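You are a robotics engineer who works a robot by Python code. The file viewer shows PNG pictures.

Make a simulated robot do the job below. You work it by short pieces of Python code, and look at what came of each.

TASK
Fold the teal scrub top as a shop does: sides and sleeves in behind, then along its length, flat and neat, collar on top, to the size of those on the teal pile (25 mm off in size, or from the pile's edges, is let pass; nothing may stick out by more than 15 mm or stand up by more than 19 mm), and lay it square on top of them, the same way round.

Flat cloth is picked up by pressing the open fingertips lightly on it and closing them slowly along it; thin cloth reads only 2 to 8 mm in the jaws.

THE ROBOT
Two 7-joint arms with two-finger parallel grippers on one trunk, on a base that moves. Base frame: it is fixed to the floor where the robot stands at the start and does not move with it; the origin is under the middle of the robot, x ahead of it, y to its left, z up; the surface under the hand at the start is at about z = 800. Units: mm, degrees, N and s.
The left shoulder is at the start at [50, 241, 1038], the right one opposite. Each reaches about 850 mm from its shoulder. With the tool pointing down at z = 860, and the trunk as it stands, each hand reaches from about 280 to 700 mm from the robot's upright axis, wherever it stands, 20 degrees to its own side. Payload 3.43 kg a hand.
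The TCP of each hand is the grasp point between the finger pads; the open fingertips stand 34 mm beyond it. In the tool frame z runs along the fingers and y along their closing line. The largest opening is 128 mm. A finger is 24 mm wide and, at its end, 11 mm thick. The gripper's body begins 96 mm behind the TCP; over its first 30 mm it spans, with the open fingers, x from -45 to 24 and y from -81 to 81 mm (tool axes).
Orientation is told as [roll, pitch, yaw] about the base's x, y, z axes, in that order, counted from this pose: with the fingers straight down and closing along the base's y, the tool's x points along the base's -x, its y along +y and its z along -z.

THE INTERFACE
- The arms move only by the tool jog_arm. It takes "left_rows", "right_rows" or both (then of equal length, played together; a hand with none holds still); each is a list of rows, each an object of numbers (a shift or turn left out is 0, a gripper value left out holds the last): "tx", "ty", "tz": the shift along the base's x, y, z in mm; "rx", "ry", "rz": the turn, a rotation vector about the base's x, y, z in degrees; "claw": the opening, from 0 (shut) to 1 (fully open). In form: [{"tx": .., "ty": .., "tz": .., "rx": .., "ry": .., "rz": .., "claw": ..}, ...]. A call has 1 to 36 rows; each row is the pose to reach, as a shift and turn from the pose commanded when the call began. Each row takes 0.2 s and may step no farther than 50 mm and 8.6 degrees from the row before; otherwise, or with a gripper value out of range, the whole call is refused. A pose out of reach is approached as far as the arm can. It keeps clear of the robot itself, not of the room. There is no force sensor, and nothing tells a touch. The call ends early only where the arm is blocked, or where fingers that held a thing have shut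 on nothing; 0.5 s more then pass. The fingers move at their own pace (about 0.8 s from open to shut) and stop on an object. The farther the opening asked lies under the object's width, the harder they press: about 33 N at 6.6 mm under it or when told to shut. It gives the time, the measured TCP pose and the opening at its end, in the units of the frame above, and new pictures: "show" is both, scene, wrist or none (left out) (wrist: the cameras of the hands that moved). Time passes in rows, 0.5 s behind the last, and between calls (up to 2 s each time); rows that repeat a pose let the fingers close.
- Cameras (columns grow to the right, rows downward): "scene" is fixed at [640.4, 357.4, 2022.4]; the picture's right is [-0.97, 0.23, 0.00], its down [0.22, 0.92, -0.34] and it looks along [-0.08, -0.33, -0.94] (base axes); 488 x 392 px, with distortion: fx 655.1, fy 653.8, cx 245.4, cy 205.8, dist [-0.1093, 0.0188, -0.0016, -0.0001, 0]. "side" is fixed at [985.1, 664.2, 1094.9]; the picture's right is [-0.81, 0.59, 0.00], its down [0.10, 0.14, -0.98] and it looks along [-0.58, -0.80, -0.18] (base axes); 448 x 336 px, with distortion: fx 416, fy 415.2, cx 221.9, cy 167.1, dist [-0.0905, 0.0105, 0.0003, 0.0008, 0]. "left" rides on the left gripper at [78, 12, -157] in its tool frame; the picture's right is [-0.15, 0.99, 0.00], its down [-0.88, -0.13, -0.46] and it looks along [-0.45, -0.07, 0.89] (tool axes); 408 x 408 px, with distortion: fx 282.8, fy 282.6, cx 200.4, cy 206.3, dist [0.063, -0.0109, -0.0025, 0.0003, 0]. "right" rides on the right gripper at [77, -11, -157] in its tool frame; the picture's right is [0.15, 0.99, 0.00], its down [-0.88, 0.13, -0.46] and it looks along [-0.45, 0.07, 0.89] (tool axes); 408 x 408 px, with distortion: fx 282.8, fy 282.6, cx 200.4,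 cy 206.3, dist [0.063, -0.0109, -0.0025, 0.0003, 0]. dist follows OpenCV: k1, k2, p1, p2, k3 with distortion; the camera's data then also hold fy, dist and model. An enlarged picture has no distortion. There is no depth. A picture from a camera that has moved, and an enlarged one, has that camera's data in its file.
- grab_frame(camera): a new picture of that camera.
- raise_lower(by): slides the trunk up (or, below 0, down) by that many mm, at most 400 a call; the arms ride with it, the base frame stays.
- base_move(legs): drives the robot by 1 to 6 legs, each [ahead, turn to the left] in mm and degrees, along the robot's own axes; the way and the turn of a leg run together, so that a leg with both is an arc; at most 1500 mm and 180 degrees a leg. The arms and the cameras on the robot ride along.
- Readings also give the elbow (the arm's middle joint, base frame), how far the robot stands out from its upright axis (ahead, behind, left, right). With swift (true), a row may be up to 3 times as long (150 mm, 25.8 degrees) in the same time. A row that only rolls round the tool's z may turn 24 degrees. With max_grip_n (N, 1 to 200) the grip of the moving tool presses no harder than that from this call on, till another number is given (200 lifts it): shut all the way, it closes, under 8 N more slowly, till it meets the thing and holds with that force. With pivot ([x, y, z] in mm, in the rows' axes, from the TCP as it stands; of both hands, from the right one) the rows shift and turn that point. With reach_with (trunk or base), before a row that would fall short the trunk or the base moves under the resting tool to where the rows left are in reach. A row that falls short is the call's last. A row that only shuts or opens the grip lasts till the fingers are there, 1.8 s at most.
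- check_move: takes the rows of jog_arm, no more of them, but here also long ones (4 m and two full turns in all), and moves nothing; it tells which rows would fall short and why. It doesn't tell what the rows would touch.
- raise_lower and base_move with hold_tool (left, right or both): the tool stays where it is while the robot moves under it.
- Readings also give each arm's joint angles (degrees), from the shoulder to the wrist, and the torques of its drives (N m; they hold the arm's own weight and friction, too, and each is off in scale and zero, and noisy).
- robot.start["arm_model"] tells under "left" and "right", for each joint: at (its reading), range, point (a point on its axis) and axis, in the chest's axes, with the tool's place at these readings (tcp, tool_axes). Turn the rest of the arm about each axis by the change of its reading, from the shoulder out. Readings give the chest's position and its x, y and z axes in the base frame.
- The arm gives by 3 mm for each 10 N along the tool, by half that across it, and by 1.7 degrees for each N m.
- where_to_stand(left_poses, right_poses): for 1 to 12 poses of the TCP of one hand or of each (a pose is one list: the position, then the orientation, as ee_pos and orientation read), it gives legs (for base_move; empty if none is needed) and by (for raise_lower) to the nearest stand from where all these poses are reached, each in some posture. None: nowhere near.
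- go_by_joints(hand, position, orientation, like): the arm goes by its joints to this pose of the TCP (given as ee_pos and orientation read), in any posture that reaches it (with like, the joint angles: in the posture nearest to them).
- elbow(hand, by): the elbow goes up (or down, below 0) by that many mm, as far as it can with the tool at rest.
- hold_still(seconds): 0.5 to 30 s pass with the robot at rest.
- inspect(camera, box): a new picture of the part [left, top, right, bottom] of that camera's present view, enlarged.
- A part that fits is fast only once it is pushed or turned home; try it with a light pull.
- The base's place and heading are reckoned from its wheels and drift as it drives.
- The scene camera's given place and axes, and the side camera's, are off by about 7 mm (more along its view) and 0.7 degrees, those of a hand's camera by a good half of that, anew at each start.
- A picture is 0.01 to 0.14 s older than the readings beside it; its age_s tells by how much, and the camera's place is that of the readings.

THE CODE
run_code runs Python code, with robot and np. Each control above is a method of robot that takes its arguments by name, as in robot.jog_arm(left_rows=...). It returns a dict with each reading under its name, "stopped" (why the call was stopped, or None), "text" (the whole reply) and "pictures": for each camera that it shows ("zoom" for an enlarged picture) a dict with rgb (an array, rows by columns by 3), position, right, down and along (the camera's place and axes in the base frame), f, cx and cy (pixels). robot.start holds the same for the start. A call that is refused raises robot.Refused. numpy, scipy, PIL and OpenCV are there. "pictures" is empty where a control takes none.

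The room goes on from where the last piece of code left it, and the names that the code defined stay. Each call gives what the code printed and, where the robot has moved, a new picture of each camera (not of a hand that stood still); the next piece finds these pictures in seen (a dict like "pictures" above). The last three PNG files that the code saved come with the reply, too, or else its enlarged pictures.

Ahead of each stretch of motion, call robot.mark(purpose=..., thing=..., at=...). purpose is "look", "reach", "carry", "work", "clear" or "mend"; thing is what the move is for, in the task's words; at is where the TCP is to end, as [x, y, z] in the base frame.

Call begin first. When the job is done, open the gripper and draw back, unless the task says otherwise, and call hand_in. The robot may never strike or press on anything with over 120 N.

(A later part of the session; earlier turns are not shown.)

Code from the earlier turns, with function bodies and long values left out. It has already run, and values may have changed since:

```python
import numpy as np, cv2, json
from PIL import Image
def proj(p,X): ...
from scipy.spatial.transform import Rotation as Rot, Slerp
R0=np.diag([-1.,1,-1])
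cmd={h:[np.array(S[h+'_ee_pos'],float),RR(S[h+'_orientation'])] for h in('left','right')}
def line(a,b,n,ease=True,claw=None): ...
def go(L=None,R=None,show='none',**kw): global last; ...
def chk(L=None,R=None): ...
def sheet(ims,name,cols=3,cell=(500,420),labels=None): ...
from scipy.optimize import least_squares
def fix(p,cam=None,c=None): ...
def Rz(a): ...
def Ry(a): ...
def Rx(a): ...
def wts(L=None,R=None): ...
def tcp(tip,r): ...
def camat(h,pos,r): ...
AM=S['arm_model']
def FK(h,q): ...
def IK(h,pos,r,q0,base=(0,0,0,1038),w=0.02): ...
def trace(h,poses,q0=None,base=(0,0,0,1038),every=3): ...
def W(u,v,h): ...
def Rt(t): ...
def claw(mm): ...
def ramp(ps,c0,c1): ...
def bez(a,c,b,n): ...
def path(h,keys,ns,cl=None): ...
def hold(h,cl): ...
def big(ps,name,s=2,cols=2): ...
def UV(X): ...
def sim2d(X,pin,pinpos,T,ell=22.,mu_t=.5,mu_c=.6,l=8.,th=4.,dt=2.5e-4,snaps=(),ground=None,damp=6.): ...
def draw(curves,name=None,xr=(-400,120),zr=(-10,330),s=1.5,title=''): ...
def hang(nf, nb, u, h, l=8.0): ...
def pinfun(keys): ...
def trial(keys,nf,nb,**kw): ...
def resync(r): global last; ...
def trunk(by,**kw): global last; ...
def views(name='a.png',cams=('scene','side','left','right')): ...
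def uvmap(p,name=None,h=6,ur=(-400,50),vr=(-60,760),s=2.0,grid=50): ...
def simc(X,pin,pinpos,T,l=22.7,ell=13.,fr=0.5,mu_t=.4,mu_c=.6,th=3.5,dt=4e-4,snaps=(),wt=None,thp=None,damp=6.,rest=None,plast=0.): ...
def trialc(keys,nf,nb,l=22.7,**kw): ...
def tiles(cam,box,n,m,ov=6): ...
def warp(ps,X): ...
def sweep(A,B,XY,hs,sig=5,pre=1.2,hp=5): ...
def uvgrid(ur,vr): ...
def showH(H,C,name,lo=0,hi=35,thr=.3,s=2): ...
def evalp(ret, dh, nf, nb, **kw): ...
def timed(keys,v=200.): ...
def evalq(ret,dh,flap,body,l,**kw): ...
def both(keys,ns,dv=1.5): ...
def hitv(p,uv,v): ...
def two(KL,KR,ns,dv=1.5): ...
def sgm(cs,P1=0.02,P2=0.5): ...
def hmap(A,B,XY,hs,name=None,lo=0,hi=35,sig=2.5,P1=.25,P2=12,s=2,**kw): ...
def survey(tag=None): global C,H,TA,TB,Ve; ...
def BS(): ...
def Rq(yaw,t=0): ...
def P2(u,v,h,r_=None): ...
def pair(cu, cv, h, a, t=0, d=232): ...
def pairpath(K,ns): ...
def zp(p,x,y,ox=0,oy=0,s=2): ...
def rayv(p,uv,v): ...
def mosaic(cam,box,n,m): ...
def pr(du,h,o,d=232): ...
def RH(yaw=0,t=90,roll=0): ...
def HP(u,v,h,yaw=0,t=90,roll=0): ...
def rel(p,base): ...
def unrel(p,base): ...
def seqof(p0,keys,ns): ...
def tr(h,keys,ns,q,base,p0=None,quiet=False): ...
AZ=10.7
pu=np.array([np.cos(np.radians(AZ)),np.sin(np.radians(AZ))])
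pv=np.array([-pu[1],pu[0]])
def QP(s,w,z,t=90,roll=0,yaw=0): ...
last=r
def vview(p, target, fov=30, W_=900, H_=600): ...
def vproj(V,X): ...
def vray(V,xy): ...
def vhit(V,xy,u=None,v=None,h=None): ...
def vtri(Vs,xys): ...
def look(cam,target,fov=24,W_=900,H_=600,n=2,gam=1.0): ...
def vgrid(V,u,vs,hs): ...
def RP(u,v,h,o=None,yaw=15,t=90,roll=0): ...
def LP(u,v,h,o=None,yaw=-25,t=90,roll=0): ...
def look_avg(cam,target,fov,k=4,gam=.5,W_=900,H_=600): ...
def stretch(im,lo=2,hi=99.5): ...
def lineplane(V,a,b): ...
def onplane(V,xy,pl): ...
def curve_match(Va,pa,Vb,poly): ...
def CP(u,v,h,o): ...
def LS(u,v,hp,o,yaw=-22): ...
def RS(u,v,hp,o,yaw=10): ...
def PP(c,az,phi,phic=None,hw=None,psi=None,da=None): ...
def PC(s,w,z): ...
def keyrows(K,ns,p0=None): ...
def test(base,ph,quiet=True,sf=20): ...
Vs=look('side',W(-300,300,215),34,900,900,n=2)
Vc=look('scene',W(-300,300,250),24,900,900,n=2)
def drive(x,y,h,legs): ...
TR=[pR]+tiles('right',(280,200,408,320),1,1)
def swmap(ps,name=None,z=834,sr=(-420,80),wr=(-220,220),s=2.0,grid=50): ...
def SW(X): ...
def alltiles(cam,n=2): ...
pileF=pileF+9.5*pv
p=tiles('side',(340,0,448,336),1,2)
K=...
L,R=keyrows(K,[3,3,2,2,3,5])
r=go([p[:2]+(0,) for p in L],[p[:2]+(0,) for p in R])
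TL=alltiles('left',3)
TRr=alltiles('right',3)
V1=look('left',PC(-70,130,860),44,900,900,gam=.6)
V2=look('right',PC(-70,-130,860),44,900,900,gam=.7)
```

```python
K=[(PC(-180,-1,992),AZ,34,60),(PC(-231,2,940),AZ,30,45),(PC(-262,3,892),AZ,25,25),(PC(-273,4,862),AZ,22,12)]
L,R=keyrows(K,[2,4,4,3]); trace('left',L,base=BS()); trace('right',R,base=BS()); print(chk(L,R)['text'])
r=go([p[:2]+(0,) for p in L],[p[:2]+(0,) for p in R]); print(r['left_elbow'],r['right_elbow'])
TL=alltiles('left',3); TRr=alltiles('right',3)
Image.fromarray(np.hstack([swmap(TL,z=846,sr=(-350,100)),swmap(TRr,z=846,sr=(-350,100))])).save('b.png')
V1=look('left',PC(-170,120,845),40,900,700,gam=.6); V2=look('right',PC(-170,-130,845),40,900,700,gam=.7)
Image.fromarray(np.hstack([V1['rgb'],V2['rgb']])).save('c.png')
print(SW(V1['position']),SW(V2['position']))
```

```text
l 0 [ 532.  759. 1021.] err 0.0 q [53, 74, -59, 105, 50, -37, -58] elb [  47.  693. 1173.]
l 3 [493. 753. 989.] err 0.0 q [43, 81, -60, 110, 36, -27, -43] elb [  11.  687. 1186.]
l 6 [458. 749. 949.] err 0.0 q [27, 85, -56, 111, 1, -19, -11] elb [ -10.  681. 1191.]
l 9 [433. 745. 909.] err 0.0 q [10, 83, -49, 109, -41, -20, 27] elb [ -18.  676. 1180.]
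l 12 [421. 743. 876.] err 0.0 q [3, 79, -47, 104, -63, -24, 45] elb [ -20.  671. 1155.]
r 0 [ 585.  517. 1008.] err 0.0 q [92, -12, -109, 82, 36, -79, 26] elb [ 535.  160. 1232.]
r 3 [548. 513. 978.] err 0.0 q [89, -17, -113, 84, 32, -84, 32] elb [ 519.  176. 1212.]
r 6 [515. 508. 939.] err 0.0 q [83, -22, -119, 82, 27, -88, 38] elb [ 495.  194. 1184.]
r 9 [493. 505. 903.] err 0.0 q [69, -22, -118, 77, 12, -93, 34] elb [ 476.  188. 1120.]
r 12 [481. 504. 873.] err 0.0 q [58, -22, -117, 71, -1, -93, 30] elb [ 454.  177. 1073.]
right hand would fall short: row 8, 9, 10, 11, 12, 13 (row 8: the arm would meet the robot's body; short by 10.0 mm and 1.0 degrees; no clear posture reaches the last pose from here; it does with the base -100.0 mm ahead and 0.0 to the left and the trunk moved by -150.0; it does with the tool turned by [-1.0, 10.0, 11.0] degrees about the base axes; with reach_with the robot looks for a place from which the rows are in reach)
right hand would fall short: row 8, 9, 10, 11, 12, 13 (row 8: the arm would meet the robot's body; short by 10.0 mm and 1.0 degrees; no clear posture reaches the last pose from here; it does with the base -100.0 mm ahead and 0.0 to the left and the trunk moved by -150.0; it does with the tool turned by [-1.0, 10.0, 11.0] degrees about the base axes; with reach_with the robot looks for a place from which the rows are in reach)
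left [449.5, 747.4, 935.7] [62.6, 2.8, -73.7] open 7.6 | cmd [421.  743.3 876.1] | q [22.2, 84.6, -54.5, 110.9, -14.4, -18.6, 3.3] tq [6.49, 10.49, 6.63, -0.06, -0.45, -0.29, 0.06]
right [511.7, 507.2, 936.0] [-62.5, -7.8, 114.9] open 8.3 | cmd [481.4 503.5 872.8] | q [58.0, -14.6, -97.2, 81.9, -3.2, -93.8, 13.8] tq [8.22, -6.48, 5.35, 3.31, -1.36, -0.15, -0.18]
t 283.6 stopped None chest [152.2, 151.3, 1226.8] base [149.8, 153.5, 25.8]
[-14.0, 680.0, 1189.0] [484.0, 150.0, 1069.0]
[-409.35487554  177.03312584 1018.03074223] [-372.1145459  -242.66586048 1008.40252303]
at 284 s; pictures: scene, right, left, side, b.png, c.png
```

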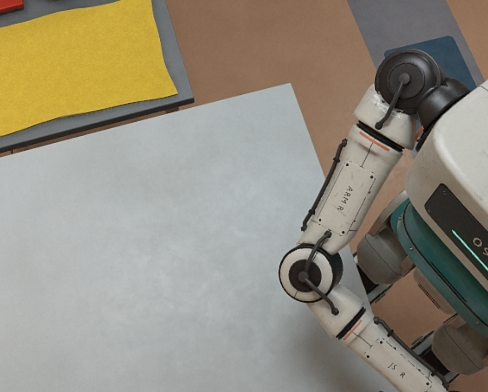

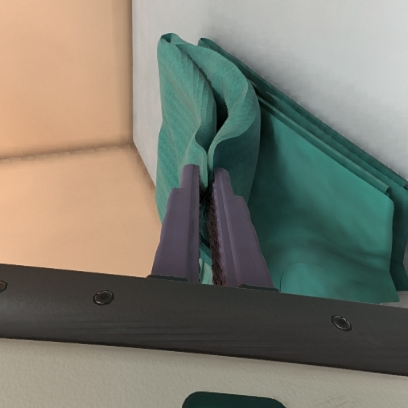

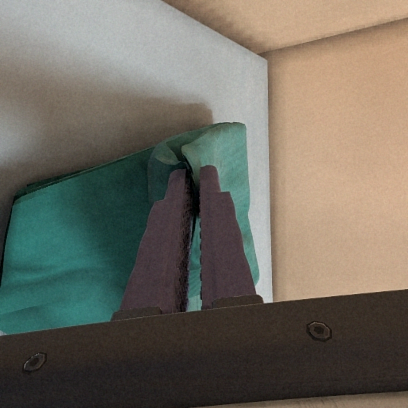

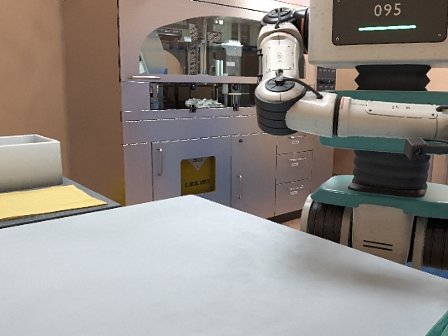

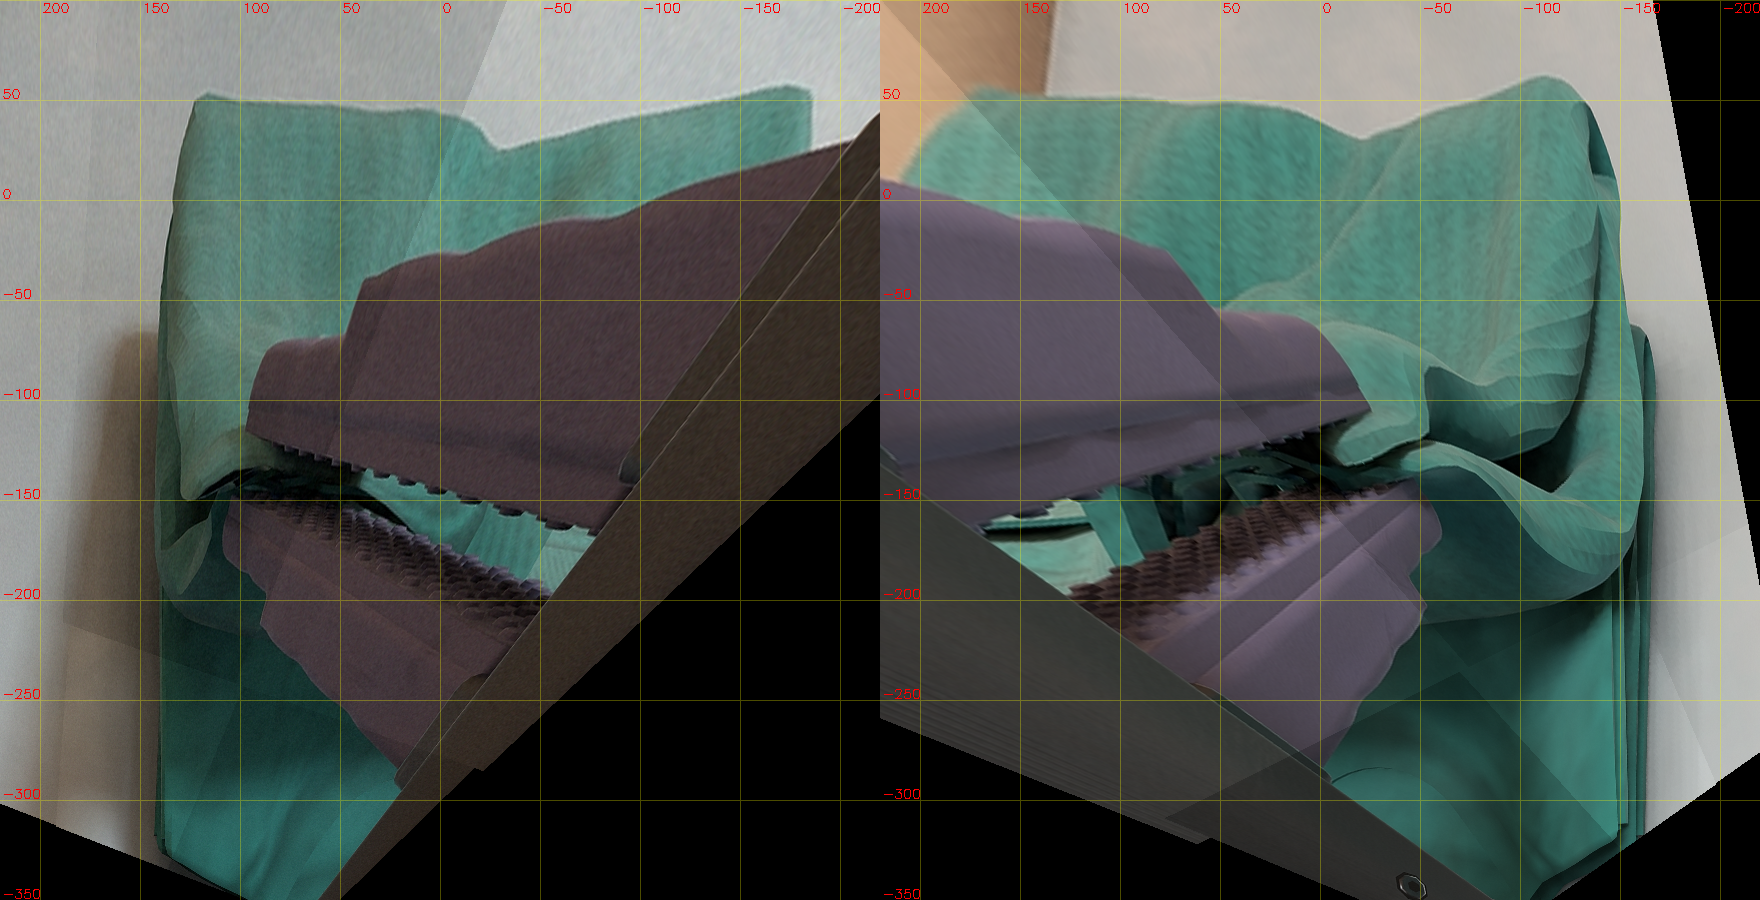

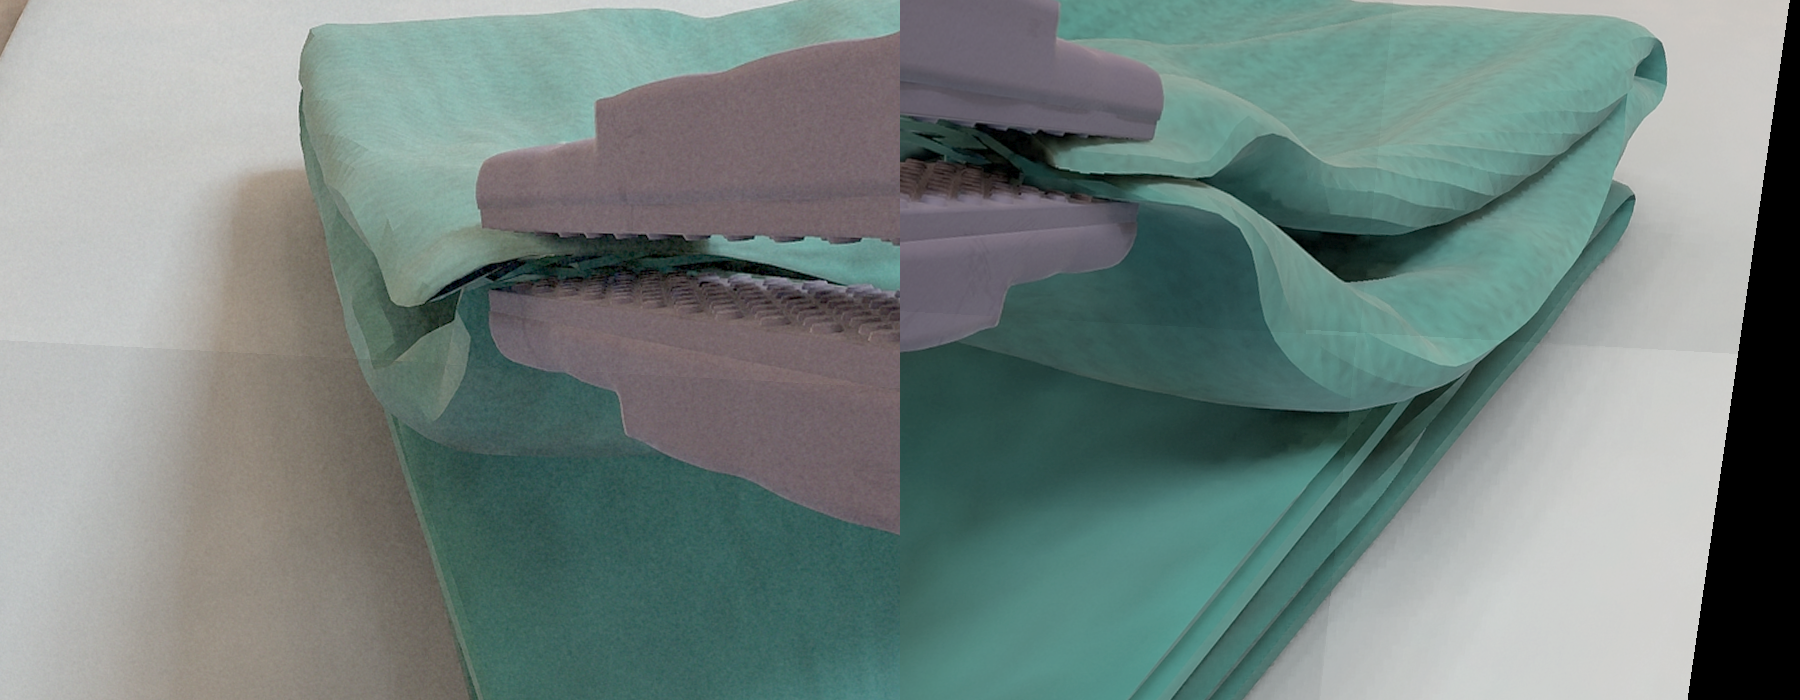

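```python
resync(last)
for h in('left','right'): print(h,SW(cmd[h][0]+ (cmd[h][0]-tcp(cmd[h][0],cmd[h][1]))).round(1))
K=[(PC(-262,3,892),AZ,25,25),(PC(-273,4,862),AZ,22,12),(PC(-294,10,853),AZ,21,10),(PC(-345,10,862),AZ,21,10),(PC(-345,10,930),AZ,35,10)]
ps=[PP(*k) for k in K]
b0=BS(); print(b0)
for b in[b0,(b0[0],b0[1],30,b0[3]),(b0[0],b0[1],34,b0[3]),(b0[0]-30,b0[1]-14,32,b0[3]),(b0[0]-55,b0[1]-26,32,b0[3]),(b0[0]-30,b0[1]-14,36,b0[3])]:
    Lr=[rel(tuple(cmd['left']),b)]+[rel(p[0],b) for p in ps]; Rr=[rel(tuple(cmd['right']),b)]+[rel(p[1],b) for p in ps]
    print(np.round(b)); chk(Lr,Rr)
    q=np.array(last['left_joint angles']); els=[]
    for p in seqof(tuple(cmd['left']),[tuple(cmd['left'])]+[p[0] for p in ps],[1,2,2,2,2,2]): q,e,el=IK('left',p[0],p[1],q,b); els.append(el.round().tolist())
    print('  left elbows',els[::2])
```

```text
left [-252.5  123.3  920.1]
right [-237.2 -118.5  920.4]
(152.2, 151.3, np.float64(25.481081633533698), 1226.8)
[ 152.  151.   25. 1227.]
right hand would fall short: row 2, 3, 4, 5, 6 (row 2: the arm would meet the robot's body; short by 38.0 mm and 4.0 degrees; no clear posture reaches the last pose from here; it does with the tool turned by [2.0, 11.0, 10.0] degrees about the base axes; with reach_with the robot looks for a place from which the rows are in reach)
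  left elbows [[-13.0, 680.0, 1189.0], [-18.0, 677.0, 1180.0], [-19.0, 672.0, 1157.0], [-24.0, 671.0, 1163.0], [-30.0, 675.0, 1208.0], [-8.0, 666.0, 1328.0]]
[ 152.  151.   30. 1227.]
right hand would fall short: row 3, 5, 6 (row 3: the arm would meet the robot's body; short by 22.0 mm and 2.0 degrees; no clear posture reaches the last pose from here; it does with the base -100.0 mm ahead and 0.0 to the left and the trunk moved by -150.0; it does with the tool turned by [2.0, 11.0, 10.0] degrees about the base axes; with reach_with the robot looks for a place from which the rows are in reach)
  left elbows [[-26.0, 672.0, 1164.0], [-39.0, 662.0, 1144.0], [-54.0, 636.0, 1097.0], [-76.0, 610.0, 1075.0], [-121.0, 575.0, 1078.0], [-108.0, 634.0, 1194.0]]
[ 152.  151.   34. 1227.]
right hand would fall short: row 4, 6 (row 4: the arm would meet the robot's body; short by 12.0 mm and 0.0 degrees; another posture of the arm reaches the last pose; with reach_with the robot looks for a place from which the rows are in reach)
  left elbows [[-30.0, 667.0, 1152.0], [-46.0, 654.0, 1128.0], [-60.0, 627.0, 1081.0], [-79.0, 607.0, 1066.0], [-124.0, 581.0, 1077.0], [-100.0, 646.0, 1217.0]]
[ 122.  137.   32. 1227.]
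right hand would fall short: row 4, 5, 6 (row 4: the arm would meet the robot's body; short by 21.0 mm and 1.0 degrees; the last pose is in reach with the trunk moved by -200.0 mm; with reach_with the robot looks for a place from which the rows are in reach)
  left elbows [[-30.0, 662.0, 1152.0], [-46.0, 650.0, 1125.0], [-61.0, 624.0, 1079.0], [-80.0, 606.0, 1064.0], [-126.0, 586.0, 1075.0], [-108.0, 641.0, 1197.0]]
[  97.  125.   32. 1227.]
right hand would fall short: row 4, 6 (row 4: the arm would meet the robot's body; short by 18.0 mm and 1.0 degrees; another posture of the arm reaches the last pose; with reach_with the robot looks for a place from which the rows are in reach)
  left elbows [[-29.0, 655.0, 1153.0], [-47.0, 643.0, 1122.0], [-61.0, 618.0, 1076.0], [-80.0, 603.0, 1062.0], [-127.0, 588.0, 1073.0], [-114.0, 636.0, 1179.0]]
[ 122.  137.   36. 1227.]
right hand would fall short: row 5 (row 5: the arm would meet the robot's body; short by 26.0 mm and 0.0 degrees; another posture of the arm reaches the last pose; with reach_with the robot looks for a place from which the rows are in reach)
  left elbows [[-30.0, 658.0, 1150.0], [-48.0, 645.0, 1120.0], [-62.0, 620.0, 1074.0], [-81.0, 604.0, 1061.0], [-127.0, 587.0, 1073.0], [-116.0, 636.0, 1174.0]]
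at 284 s; pictures: scene, side
```

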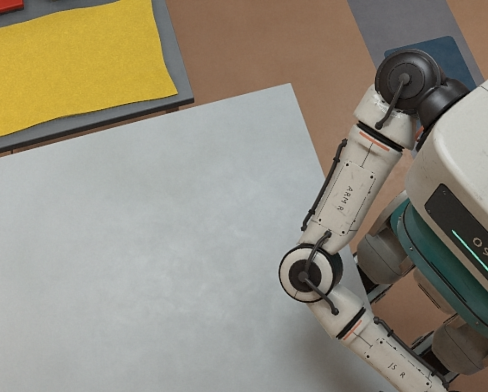

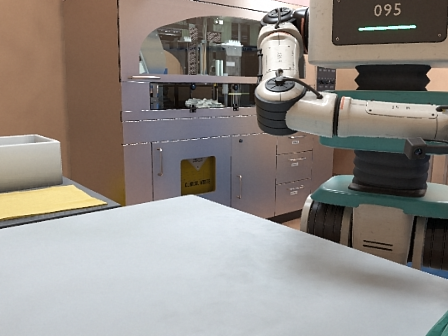

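```python
hd=np.radians(b0[2])
for back in(50,80,110):
  for ph in(24,32):
    K=[(PC(-262,3,892),AZ,max(ph,27),25),(PC(-273,4,862),AZ,ph,12),(PC(-296,10,853),AZ,ph,10),(PC(-338,10,862),AZ,ph,10),(PC(-350,10,930),AZ,ph+10,10)]
    ps=[PP(*k) for k in K]
    b=(b0[0]-back*np.cos(hd),b0[1]-back*np.sin(hd),b0[2],b0[3])
    Lr=[rel(tuple(cmd['left']),b)]+[rel(p[0],b) for p in ps]; Rr=[rel(tuple(cmd['right']),b)]+[rel(p[1],b) for p in ps]
    print(back,ph,end=' '); chk(Lr,Rr)
    q=np.array(last['left_joint angles']); els=[]
    for f in(.33,.66,1): q,e,el=IK('left',*cmd['left'],q,tuple(np.array(b0)*(1-f)+np.array(b)*f))
    for p in seqof(tuple(cmd['left']),[tuple(cmd['left'])]+[p[0] for p in ps],[1,2,2,2,2,2]): q,e,el=IK('left',p[0],p[1],q,b); els.append(el.round().tolist())
    print('  left elbows',els[::2])
```

```text
50 24 right hand would fall short: row 2, 3, 4, 5, 6 (row 2: the arm would meet the robot's body; short by 29.0 mm and 1.0 degrees; no clear posture reaches the last pose from here; it does with the tool turned by [1.0, 11.0, 10.0] degrees about the base axes; with reach_with the robot looks for a place from which the rows are in reach)
  left elbows [[-26.0, 664.0, 1163.0], [-36.0, 658.0, 1150.0], [-51.0, 637.0, 1106.0], [-71.0, 625.0, 1099.0], [-110.0, 608.0, 1108.0], [-114.0, 632.0, 1194.0]]
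50 32 right hand would fall short: row 2, 3, 4, 5, 6 (row 2: the arm would meet the robot's body; short by 20.0 mm and 2.0 degrees; no clear posture reaches the last pose from here; it does with the tool turned by [3.0, 11.0, 10.0] degrees about the base axes; with reach_with the robot looks for a place from which the rows are in reach)
  left elbows [[-26.0, 664.0, 1163.0], [-26.0, 665.0, 1167.0], [-29.0, 660.0, 1151.0], [-45.0, 656.0, 1155.0], [-68.0, 655.0, 1191.0], [-45.0, 655.0, 1304.0]]
80 24 right hand would fall short: row 2, 3, 4, 5, 6 (row 2: the arm would meet the robot's body; short by 36.0 mm and 1.0 degrees; no clear posture reaches the last pose from here; it does with the tool turned by [1.0, 11.0, 10.0] degrees about the base axes; with reach_with the robot looks for a place from which the rows are in reach)
  left elbows [[-28.0, 654.0, 1155.0], [-39.0, 648.0, 1140.0], [-54.0, 627.0, 1095.0], [-74.0, 618.0, 1089.0], [-113.0, 606.0, 1100.0], [-87.0, 646.0, 1249.0]]
80 32 right hand would fall short: row 2, 3, 4, 5, 6 (row 2: the arm would meet the robot's body; short by 30.0 mm and 3.0 degrees; no clear posture reaches the last pose from here; it does with the tool turned by [3.0, 11.0, 10.0] degrees about the base axes; with reach_with the robot looks for a place from which the rows are in reach)
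  left elbows [[-28.0, 654.0, 1155.0], [-28.0, 656.0, 1161.0], [-33.0, 650.0, 1143.0], [-50.0, 647.0, 1144.0], [-83.0, 643.0, 1168.0], [-95.0, 644.0, 1219.0]]
110 24 right hand would fall short: row 1, 2, 3, 4, 5, 6 (row 1: the arm would meet the robot's body; short by 24.0 mm and 0.0 degrees; no clear posture reaches the last pose from here; it does with the tool turned by [1.0, 11.0, 10.0] degrees about the base axes; with reach_with the robot looks for a place from which the rows are in reach)
  left elbows [[-28.0, 644.0, 1153.0], [-40.0, 638.0, 1134.0], [-55.0, 617.0, 1089.0], [-75.0, 610.0, 1084.0], [-115.0, 602.0, 1095.0], [-114.0, 632.0, 1195.0]]
110 32 right hand would fall short: row 1, 2, 3, 4, 5, 6 (row 1: the arm would meet the robot's body; short by 24.0 mm and 0.0 degrees; no clear posture reaches the last pose from here; it does with the tool turned by [3.0, 11.0, 10.0] degrees about the base axes; with reach_with the robot looks for a place from which the rows are in reach)
  left elbows [[-28.0, 644.0, 1153.0], [-28.0, 646.0, 1160.0], [-33.0, 640.0, 1140.0], [-52.0, 637.0, 1138.0], [-89.0, 634.0, 1155.0], [-100.0, 638.0, 1200.0]]
at 284 s; pictures: scene, side
```

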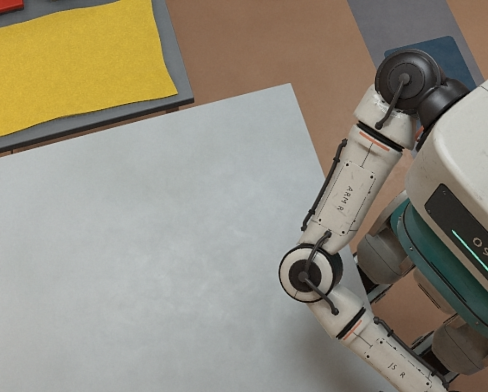

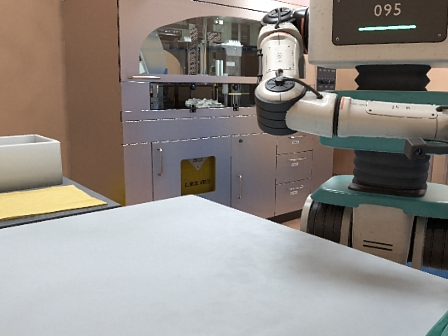

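```python
import io,contextlib
def qchk(L,R):
    with contextlib.redirect_stdout(io.StringIO()): t=chk(L,R)['text']
    return t[:110].replace('\n',' ')
def IKe(h,pos,r,q0,base,ez,w=0.02):
    Rb=Rz(base[2]).as_matrix(); o=np.array([base[0],base[1],base[3]])
    pt=Rb.T@(np.asarray(pos)-o); Rt=Rb.T@r.as_matrix()@R0; lim=np.array(AM[h]['range'],float); q0=np.clip(q0,lim[:,0]+1,lim[:,1]-1)
    def f(q):
        p,R,P_,_=FK(h,q); return np.r_[p-pt,200*Rot.from_matrix(R@Rt.T).as_rotvec(),w*(q-q0),0.1*(P_[3][2]+o[2]-ez)]
    s=least_squares(f,q0,bounds=(lim[:,0]+.5,lim[:,1]-.5)); return s.x,np.linalg.norm(s.fun[:6]),Rb@FK(h,s.x)[2][3]+o
for hdg in(32,35,38,41):
  for dz in(0,-40):
    for ph in(24,32):
        K=[(PC(-262,3,892),AZ,max(ph,27),25),(PC(-273,4,862),AZ,ph,12),(PC(-296,10,853),AZ,ph,10),(PC(-336,10,862),AZ,ph,10),(PC(-345,10,930),AZ,ph+10,10)]
        ps=[PP(*k) for k in K]; b=(b0[0],b0[1],hdg,b0[3]+dz)
        Lr=[rel(tuple(cmd['left']),b)]+[rel(p[0],b) for p in ps]; Rr=[rel(tuple(cmd['right']),b)]+[rel(p[1],b) for p in ps]
        q,e,el=IKe('left',*ps[2][0],np.array([10,85,-55,108,-50,-25,35.]),b,1190)
        print(hdg,dz,ph,qchk(Lr,Rr),'| L',q.round().astype(int).tolist(),round(e,1),el.round())
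```

```text
32 0 24 right hand would fall short: row 4, 6 (row 4: the arm would meet the robot's body; short by 23.0 mm and 0.0 de | L [71, 74, -120, 102, -63, -29, 53] 0.0 [ -12.  680. 1184.]
32 0 32 right hand would fall short: row 5, 6 (row 5: the arm would meet the robot's body; short by 41.0 mm and 0.0 de | L [66, 77, -108, 105, -32, -18, 21] 0.0 [ -25.  676. 1186.]
32 -40 24 right hand would fall short: row 4, 6 (row 4: the arm would meet the robot's body; short by 14.0 mm and 0.0 de | L [99, 75, -146, 108, -57, -29, 53] 0.0 [ -13.  683. 1184.]
32 -40 32 right hand would fall short: row 5, 6 (row 5: the arm would meet the robot's body; short by 36.0 mm and 0.0 de | L [100, 78, -139, 110, -26, -19, 21] 0.0 [ -25.  679. 1185.]
35 0 24 right hand would fall short: row 5 (row 5: the arm would meet the robot's body; short by 38.0 mm and 0.0 degre | L [76, 69, -126, 100, -62, -29, 54] 0.0 [ -11.  678. 1185.]
35 0 32 right hand would fall short: row 5 (row 5: the arm would meet the robot's body; short by 9.0 mm and 0.0 degree | L [74, 72, -115, 103, -31, -18, 23] 0.0 [ -24.  675. 1187.]
35 -40 24 right hand would fall short: row 5, 6 (row 5: the arm would meet the robot's body; short by 33.0 mm and 0.0 de | L [97, 70, -145, 106, -56, -30, 54] 0.0 [ -11.  681. 1185.]
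35 -40 32 right hand would fall short: row 5 (row 5: the arm would meet the robot's body; short by 10.0 mm and 0.0 degre | L [98, 72, -137, 108, -26, -19, 23] 0.0 [ -24.  678. 1186.]
38 0 24 right hand would fall short: row 5 (row 5: the arm would meet the robot's body; short by 8.0 mm and 0.0 degree | L [79, 64, -129, 98, -61, -29, 56] 0.0 [ -10.  675. 1186.]
38 0 32 every row is in reach | L [77, 67, -119, 100, -31, -18, 24] 0.0 [ -23.  673. 1187.]
38 -40 24 right hand would fall short: row 5 (row 5: the arm would meet the robot's body; short by 10.0 mm and 0.0 degre | L [96, 64, -143, 104, -56, -29, 55] 0.0 [ -10.  678. 1186.]
38 -40 32 every row is in reach | L [96, 67, -135, 106, -26, -18, 24] 0.0 [ -23.  676. 1187.]
41 0 24 every row is in reach | L [81, 59, -130, 95, -61, -28, 57] 0.0 [ -10.  671. 1186.]
41 0 32 every row is in reach | L [80, 62, -121, 98, -31, -17, 25] 0.0 [ -23.  669. 1188.]
41 -40 24 every row is in reach | L [95, 59, -142, 101, -55, -29, 57] 0.0 [ -10.  674. 1186.]
41 -40 32 every row is in reach | L [95, 62, -134, 103, -26, -18, 26] 0.0 [ -23.  672. 1188.]
at 284 s; pictures: scene, side
```

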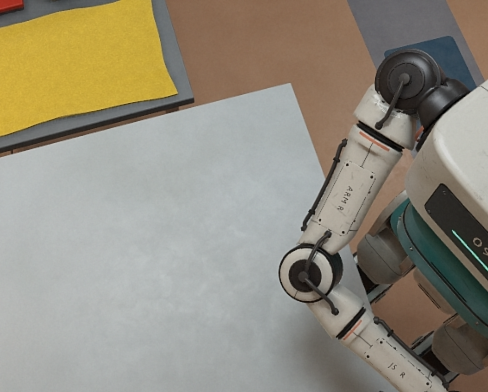

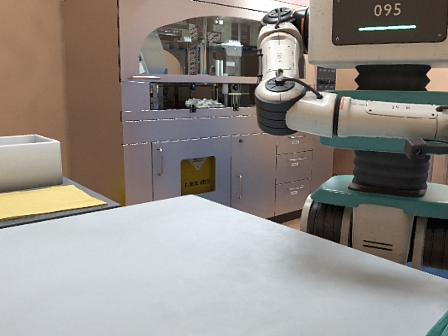

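```python
def armpts(h,q,base):
    Rb=Rz(base[2]).as_matrix(); o=np.array([base[0],base[1],base[3]]); p,R,P_,A=FK(h,q); return np.array([Rb@x+o for x in list(P_)+[p]])
print(armpts('left',np.array(last['left_joint angles']),BS()).round())
def boxd(X,lo,hi): return np.linalg.norm(np.maximum(np.maximum(np.array(lo)-X,X-np.array(hi)),0),axis=-1).min()
def clr(q,base):
    P=armpts('left',q,base); seg=[(P[1],P[3]),(P[3],P[5]),(P[5],P[7])]
    X=[np.array([a+(b-a)*t for t in np.linspace(0,1,40)]) for a,b in seg]
    return [int(min(boxd(x,(-900,485,0),(122,1000,1000)),boxd(x,(-400,570,0),(57,1000,1062)))) for x in X]
def PQ(c,phi,yawR=0,phic=10,phiR=None,**kw):
    l,_=PP(c,AZ,phi,phic,**kw); _,r=PP(c,AZ,phi if phiR is None else phiR,phic,**kw)
    tip=2*r[0]-tcp(r[0],r[1]); r_=Rz(yawR)*r[1]
    return l,(tcp(tip,r_),r_)
for ph,yr in[(32,10),(36,10),(36,15),(40,10),(40,15),(45,10),(45,5)]:
    K=[PQ(PC(-262,3,895),(ph+28)/2,yr*.7,25),PQ(PC(-273,4,862),ph,yr,12),PQ(PC(-296,10,854),ph,yr),PQ(PC(-330,10,866),ph+3,yr+3),PQ(PC(-335,10,930),ph+12,yr+3)]
    print(ph,yr,qchk([k[0] for k in K],[k[1] for k in K]))
    q=np.array(last['left_joint angles']); out=[]
    a=tuple(cmd['left'])
    for k in K:
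        for p in line(a,k[0],3): q,e,el=IK('left',p[0],p[1],q,BS())
        a=k[0]; out.append((int(el[2]),clr(q,BS())[1:],int(q[5])))
    print('    ',out)
```

```text
[[ 121.  332. 1227.]
 [  94.  391. 1227.]
 [  57.  475. 1219.]
 [ -13.  680. 1189.]
 [  70.  694. 1139.]
 [ 250.  683. 1044.]
 [ 297.  698. 1019.]
 [ 450.  747.  936.]]
32 10 every row is in reach
     [(1190, [71, 121], -18), (1177, [54, 111], -18), (1190, [48, 87], -18), (1232, [58, 64], -19), (1339, [143, 141], -14)]
36 10 every row is in reach
     [(1192, [76, 128], -18), (1183, [65, 122], -18), (1195, [59, 98], -17), (1233, [70, 80], -16), (1339, [161, 157], -14)]
36 15 every row is in reach
     [(1192, [76, 128], -18), (1183, [65, 122], -18), (1195, [59, 98], -17), (1233, [70, 80], -16), (1339, [161, 157], -14)]
40 10 every row is in reach
     [(1194, [81, 136], -19), (1185, [75, 137], -21), (1197, [69, 112], -18), (1231, [80, 98], -17), (1269, [147, 173], -31)]
40 15 every row is in reach
     [(1194, [81, 136], -19), (1185, [75, 137], -21), (1197, [69, 112], -18), (1231, [80, 98], -17), (1269, [147, 173], -31)]
45 10 every row is in reach
     [(1195, [87, 145], -21), (1184, [84, 157], -26), (1197, [81, 132], -22), (1226, [92, 120], -23), (1241, [145, 191], -43)]
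45 5 every row is in reach
     [(1195, [87, 145], -21), (1184, [84, 157], -26), (1197, [81, 132], -22), (1226, [92, 120], -23), (1241, [145, 191], -43)]
at 284 s; pictures: scene, side
```

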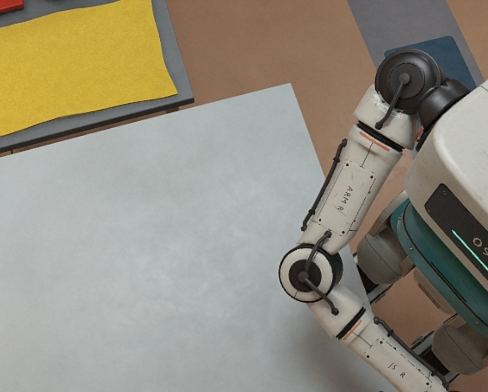

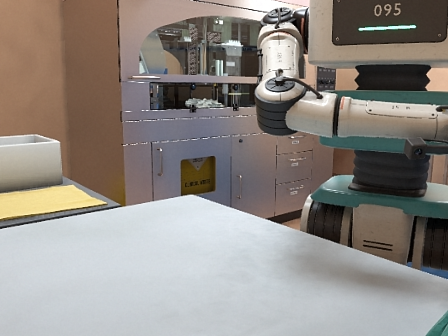

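```python
K=[PQ(PC(-264,5,897),33,7,25),PQ(PC(-278,9,868),37,10,15),PQ(PC(-286,13,857),38,10,10)]
L=seqof(tuple(cmd['left']),[k[0] for k in K],[3,3,3]); R=seqof(tuple(cmd['right']),[k[1] for k in K],[3,3,3])
t=qchk(L,R); print(t)
robot.mark(purpose='carry',thing='teal scrub top',at=L[-1][0].tolist())
if t.startswith('every'):
    r=go([p[:2]+(0,) for p in L],[p[:2]+(0,) for p in R]); print(r['left_elbow'],r['right_elbow'],clr(np.array(r['left_joint angles']),BS()))
TL=alltiles('left',3); TRr=alltiles('right',3)
Image.fromarray(np.hstack([swmap(TL,z=846,sr=(-380,80)),swmap(TRr,z=846,sr=(-380,80))])).save('b.png')
V1=look('left',PC(-190,100,845),50,900,700,gam=.6); V2=look('right',PC(-190,-110,845),50,900,700,gam=.7)
Image.fromarray(np.hstack([V1['rgb'],V2['rgb']])).save('c.png')
print(SW(V1['position']),SW(V2['position']))
```

```text
every row is in reach
left [412.2, 750.5, 879.4] [52.4, 4.0, -74.4] open 7.6 | cmd [411.2 750.6 879. ] | q [23.8, 84.9, -60.8, 108.3, 2.6, -17.3, -14.2] tq [6.29, 10.25, 5.51, 0.15, -0.25, -0.27, -0.05]
right [474.9, 507.3, 876.3] [-53.2, -9.6, 123.7] open 8.3 | cmd [474.2 506.9 875.9] | q [54.6, -10.6, -99.2, 84.5, 1.5, -82.5, 12.2] tq [7.58, -7.87, 4.72, 3.62, -1.04, 0.03, -0.15]
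t 286.3 stopped None chest [152.1, 151.2, 1228.1] base [149.8, 153.5, 25.8]
[-14.0, 679.0, 1191.0] [488.0, 129.0, 1051.0] [128, 66, 115]
[-428.64531047  186.39575619  983.07899872] [-373.43571589 -250.22999735  965.50104869]
at 289 s; pictures: scene, right, left, side, b.png, c.png
```

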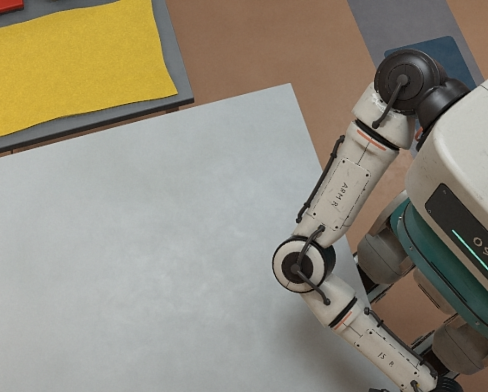

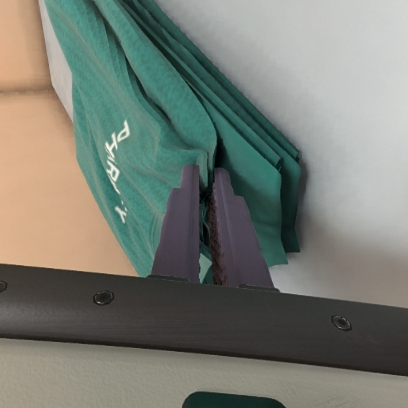

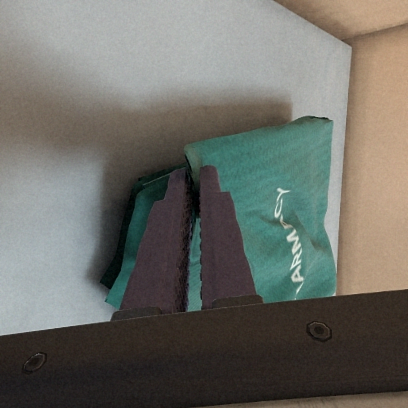

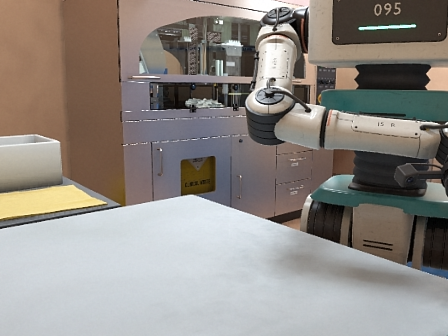

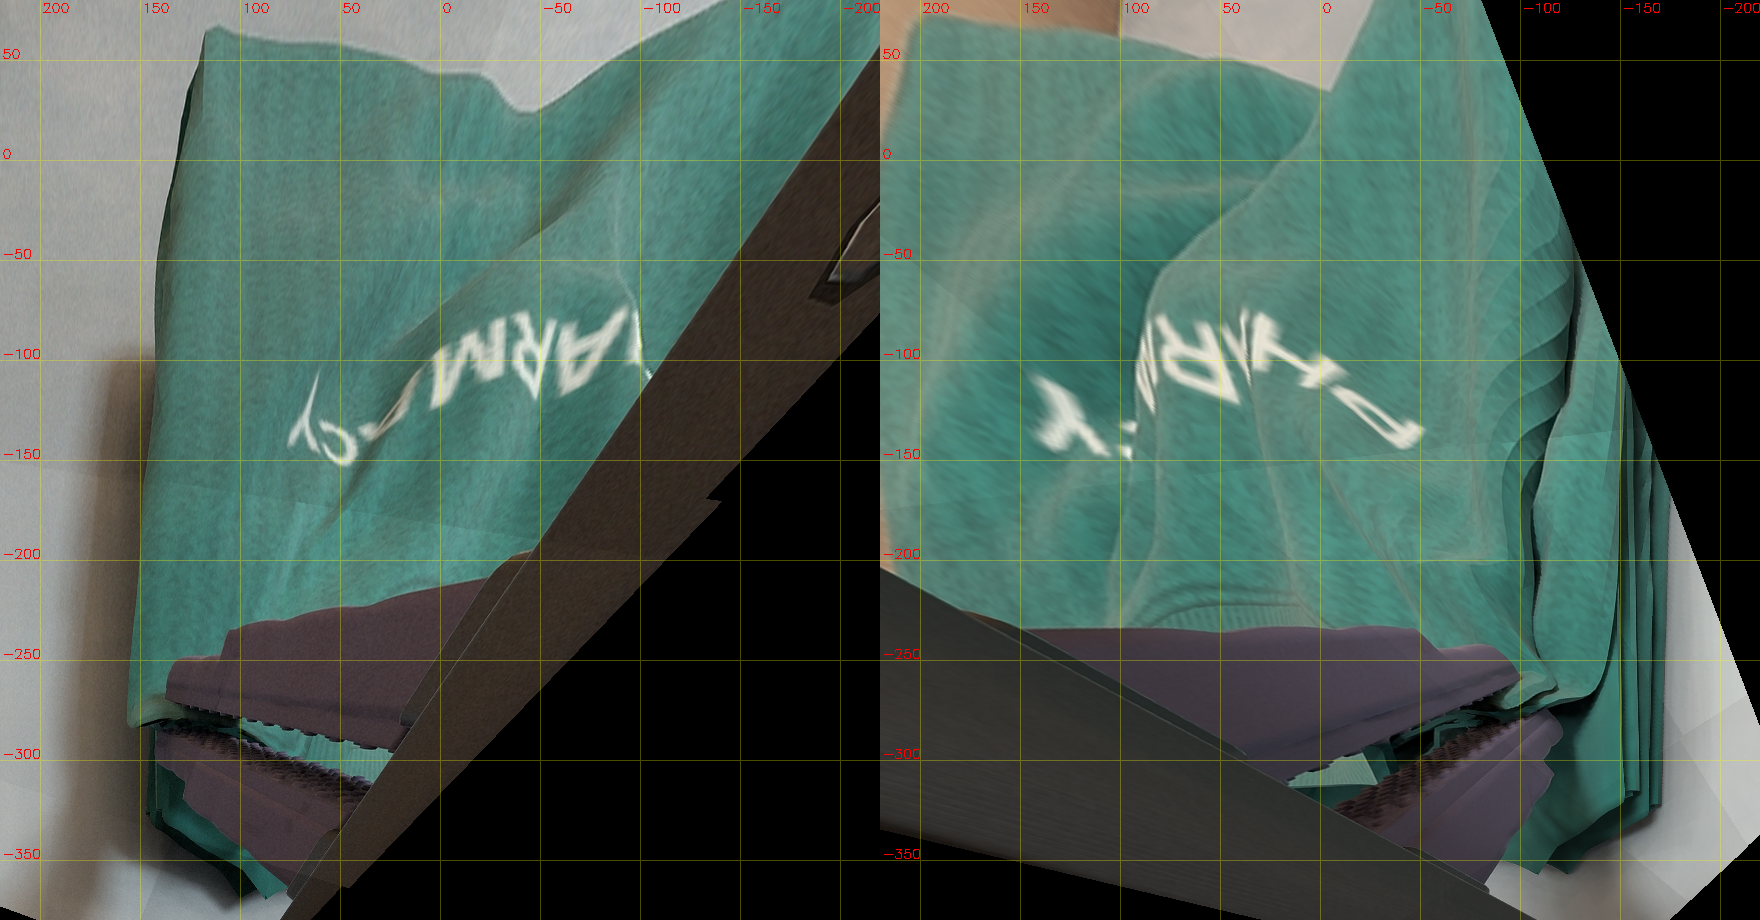

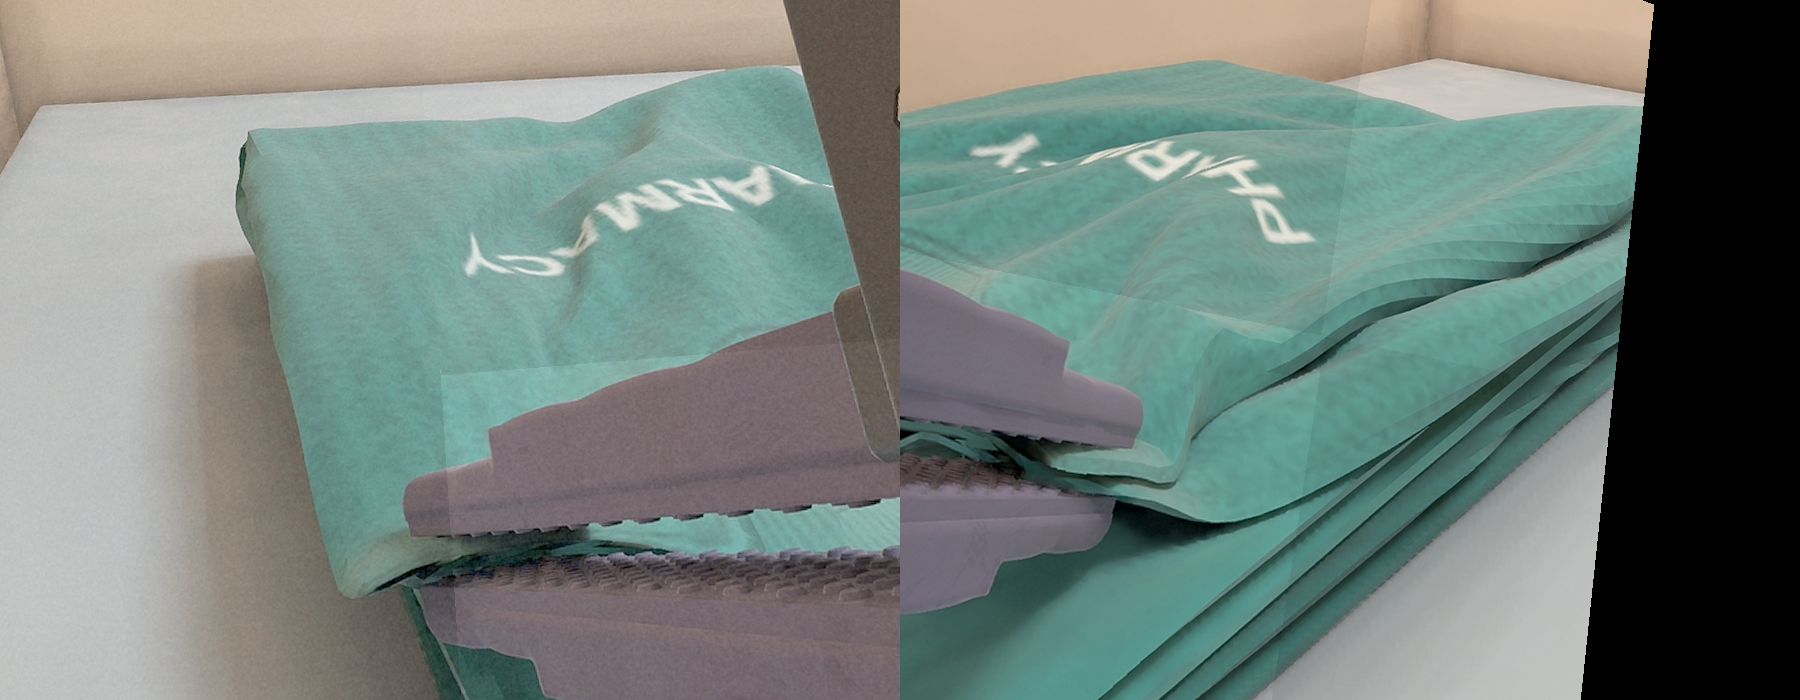

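```python
TL0,TR0=TL,TRr
k=PQ(PC(-291,-1,855),38,10,10)
L=line(tuple(cmd['left']),k[0],4); R=line(tuple(cmd['right']),k[1],4)
t=qchk(L,R); print(t)
robot.mark(purpose='carry',thing='teal scrub top',at=L[-1][0].tolist())
if t.startswith('every'):
    r=go([p[:2]+(0,) for p in L],[p[:2]+(0,) for p in R]); print(r['left_elbow'],r['right_elbow'],clr(np.array(r['left_joint angles']),BS()))
TL=alltiles('left',3); TRr=alltiles('right',3)
Image.fromarray(np.hstack([swmap(TL,z=846,sr=(-380,80)),swmap(TRr,z=846,sr=(-380,80))])).save('b.png')
V1=look('left',PC(-190,100,845),50,900,700,gam=.6); V2=look('right',PC(-190,-110,845),50,900,700,gam=.7)
Image.fromarray(np.hstack([V1['rgb'],V2['rgb']])).save('c.png')
print(SW(V1['position']),SW(V2['position']))
```

```text
every row is in reach
left [409.2, 735.9, 877.7] [52.5, 4.1, -74.3] open 7.6 | cmd [408.8 735.9 877. ] | q [21.9, 85.2, -60.2, 111.0, -1.8, -19.9, -10.0] tq [6.41, 9.12, 5.52, 0.82, -0.27, -0.18, -0.08]
right [472.8, 492.8, 874.1] [-53.2, -9.7, 123.8] open 8.3 | cmd [471.9 492.2 873.9] | q [54.1, -8.4, -99.9, 88.2, 0.5, -83.9, 12.8] tq [6.98, -6.73, 4.83, 3.13, -0.84, -0.25, -0.1]
t 289.8 stopped None chest [152.1, 151.3, 1228.1] base [149.8, 153.6, 25.8]
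[-16.0, 679.0, 1192.0] [494.0, 118.0, 1047.0] [129, 65, 111]
[-434.17928429  172.1877913   981.37851124] [-377.78309298 -264.06324736  963.2036005 ]
at 293 s; pictures: scene, right, left, side, b.png, c.png
```

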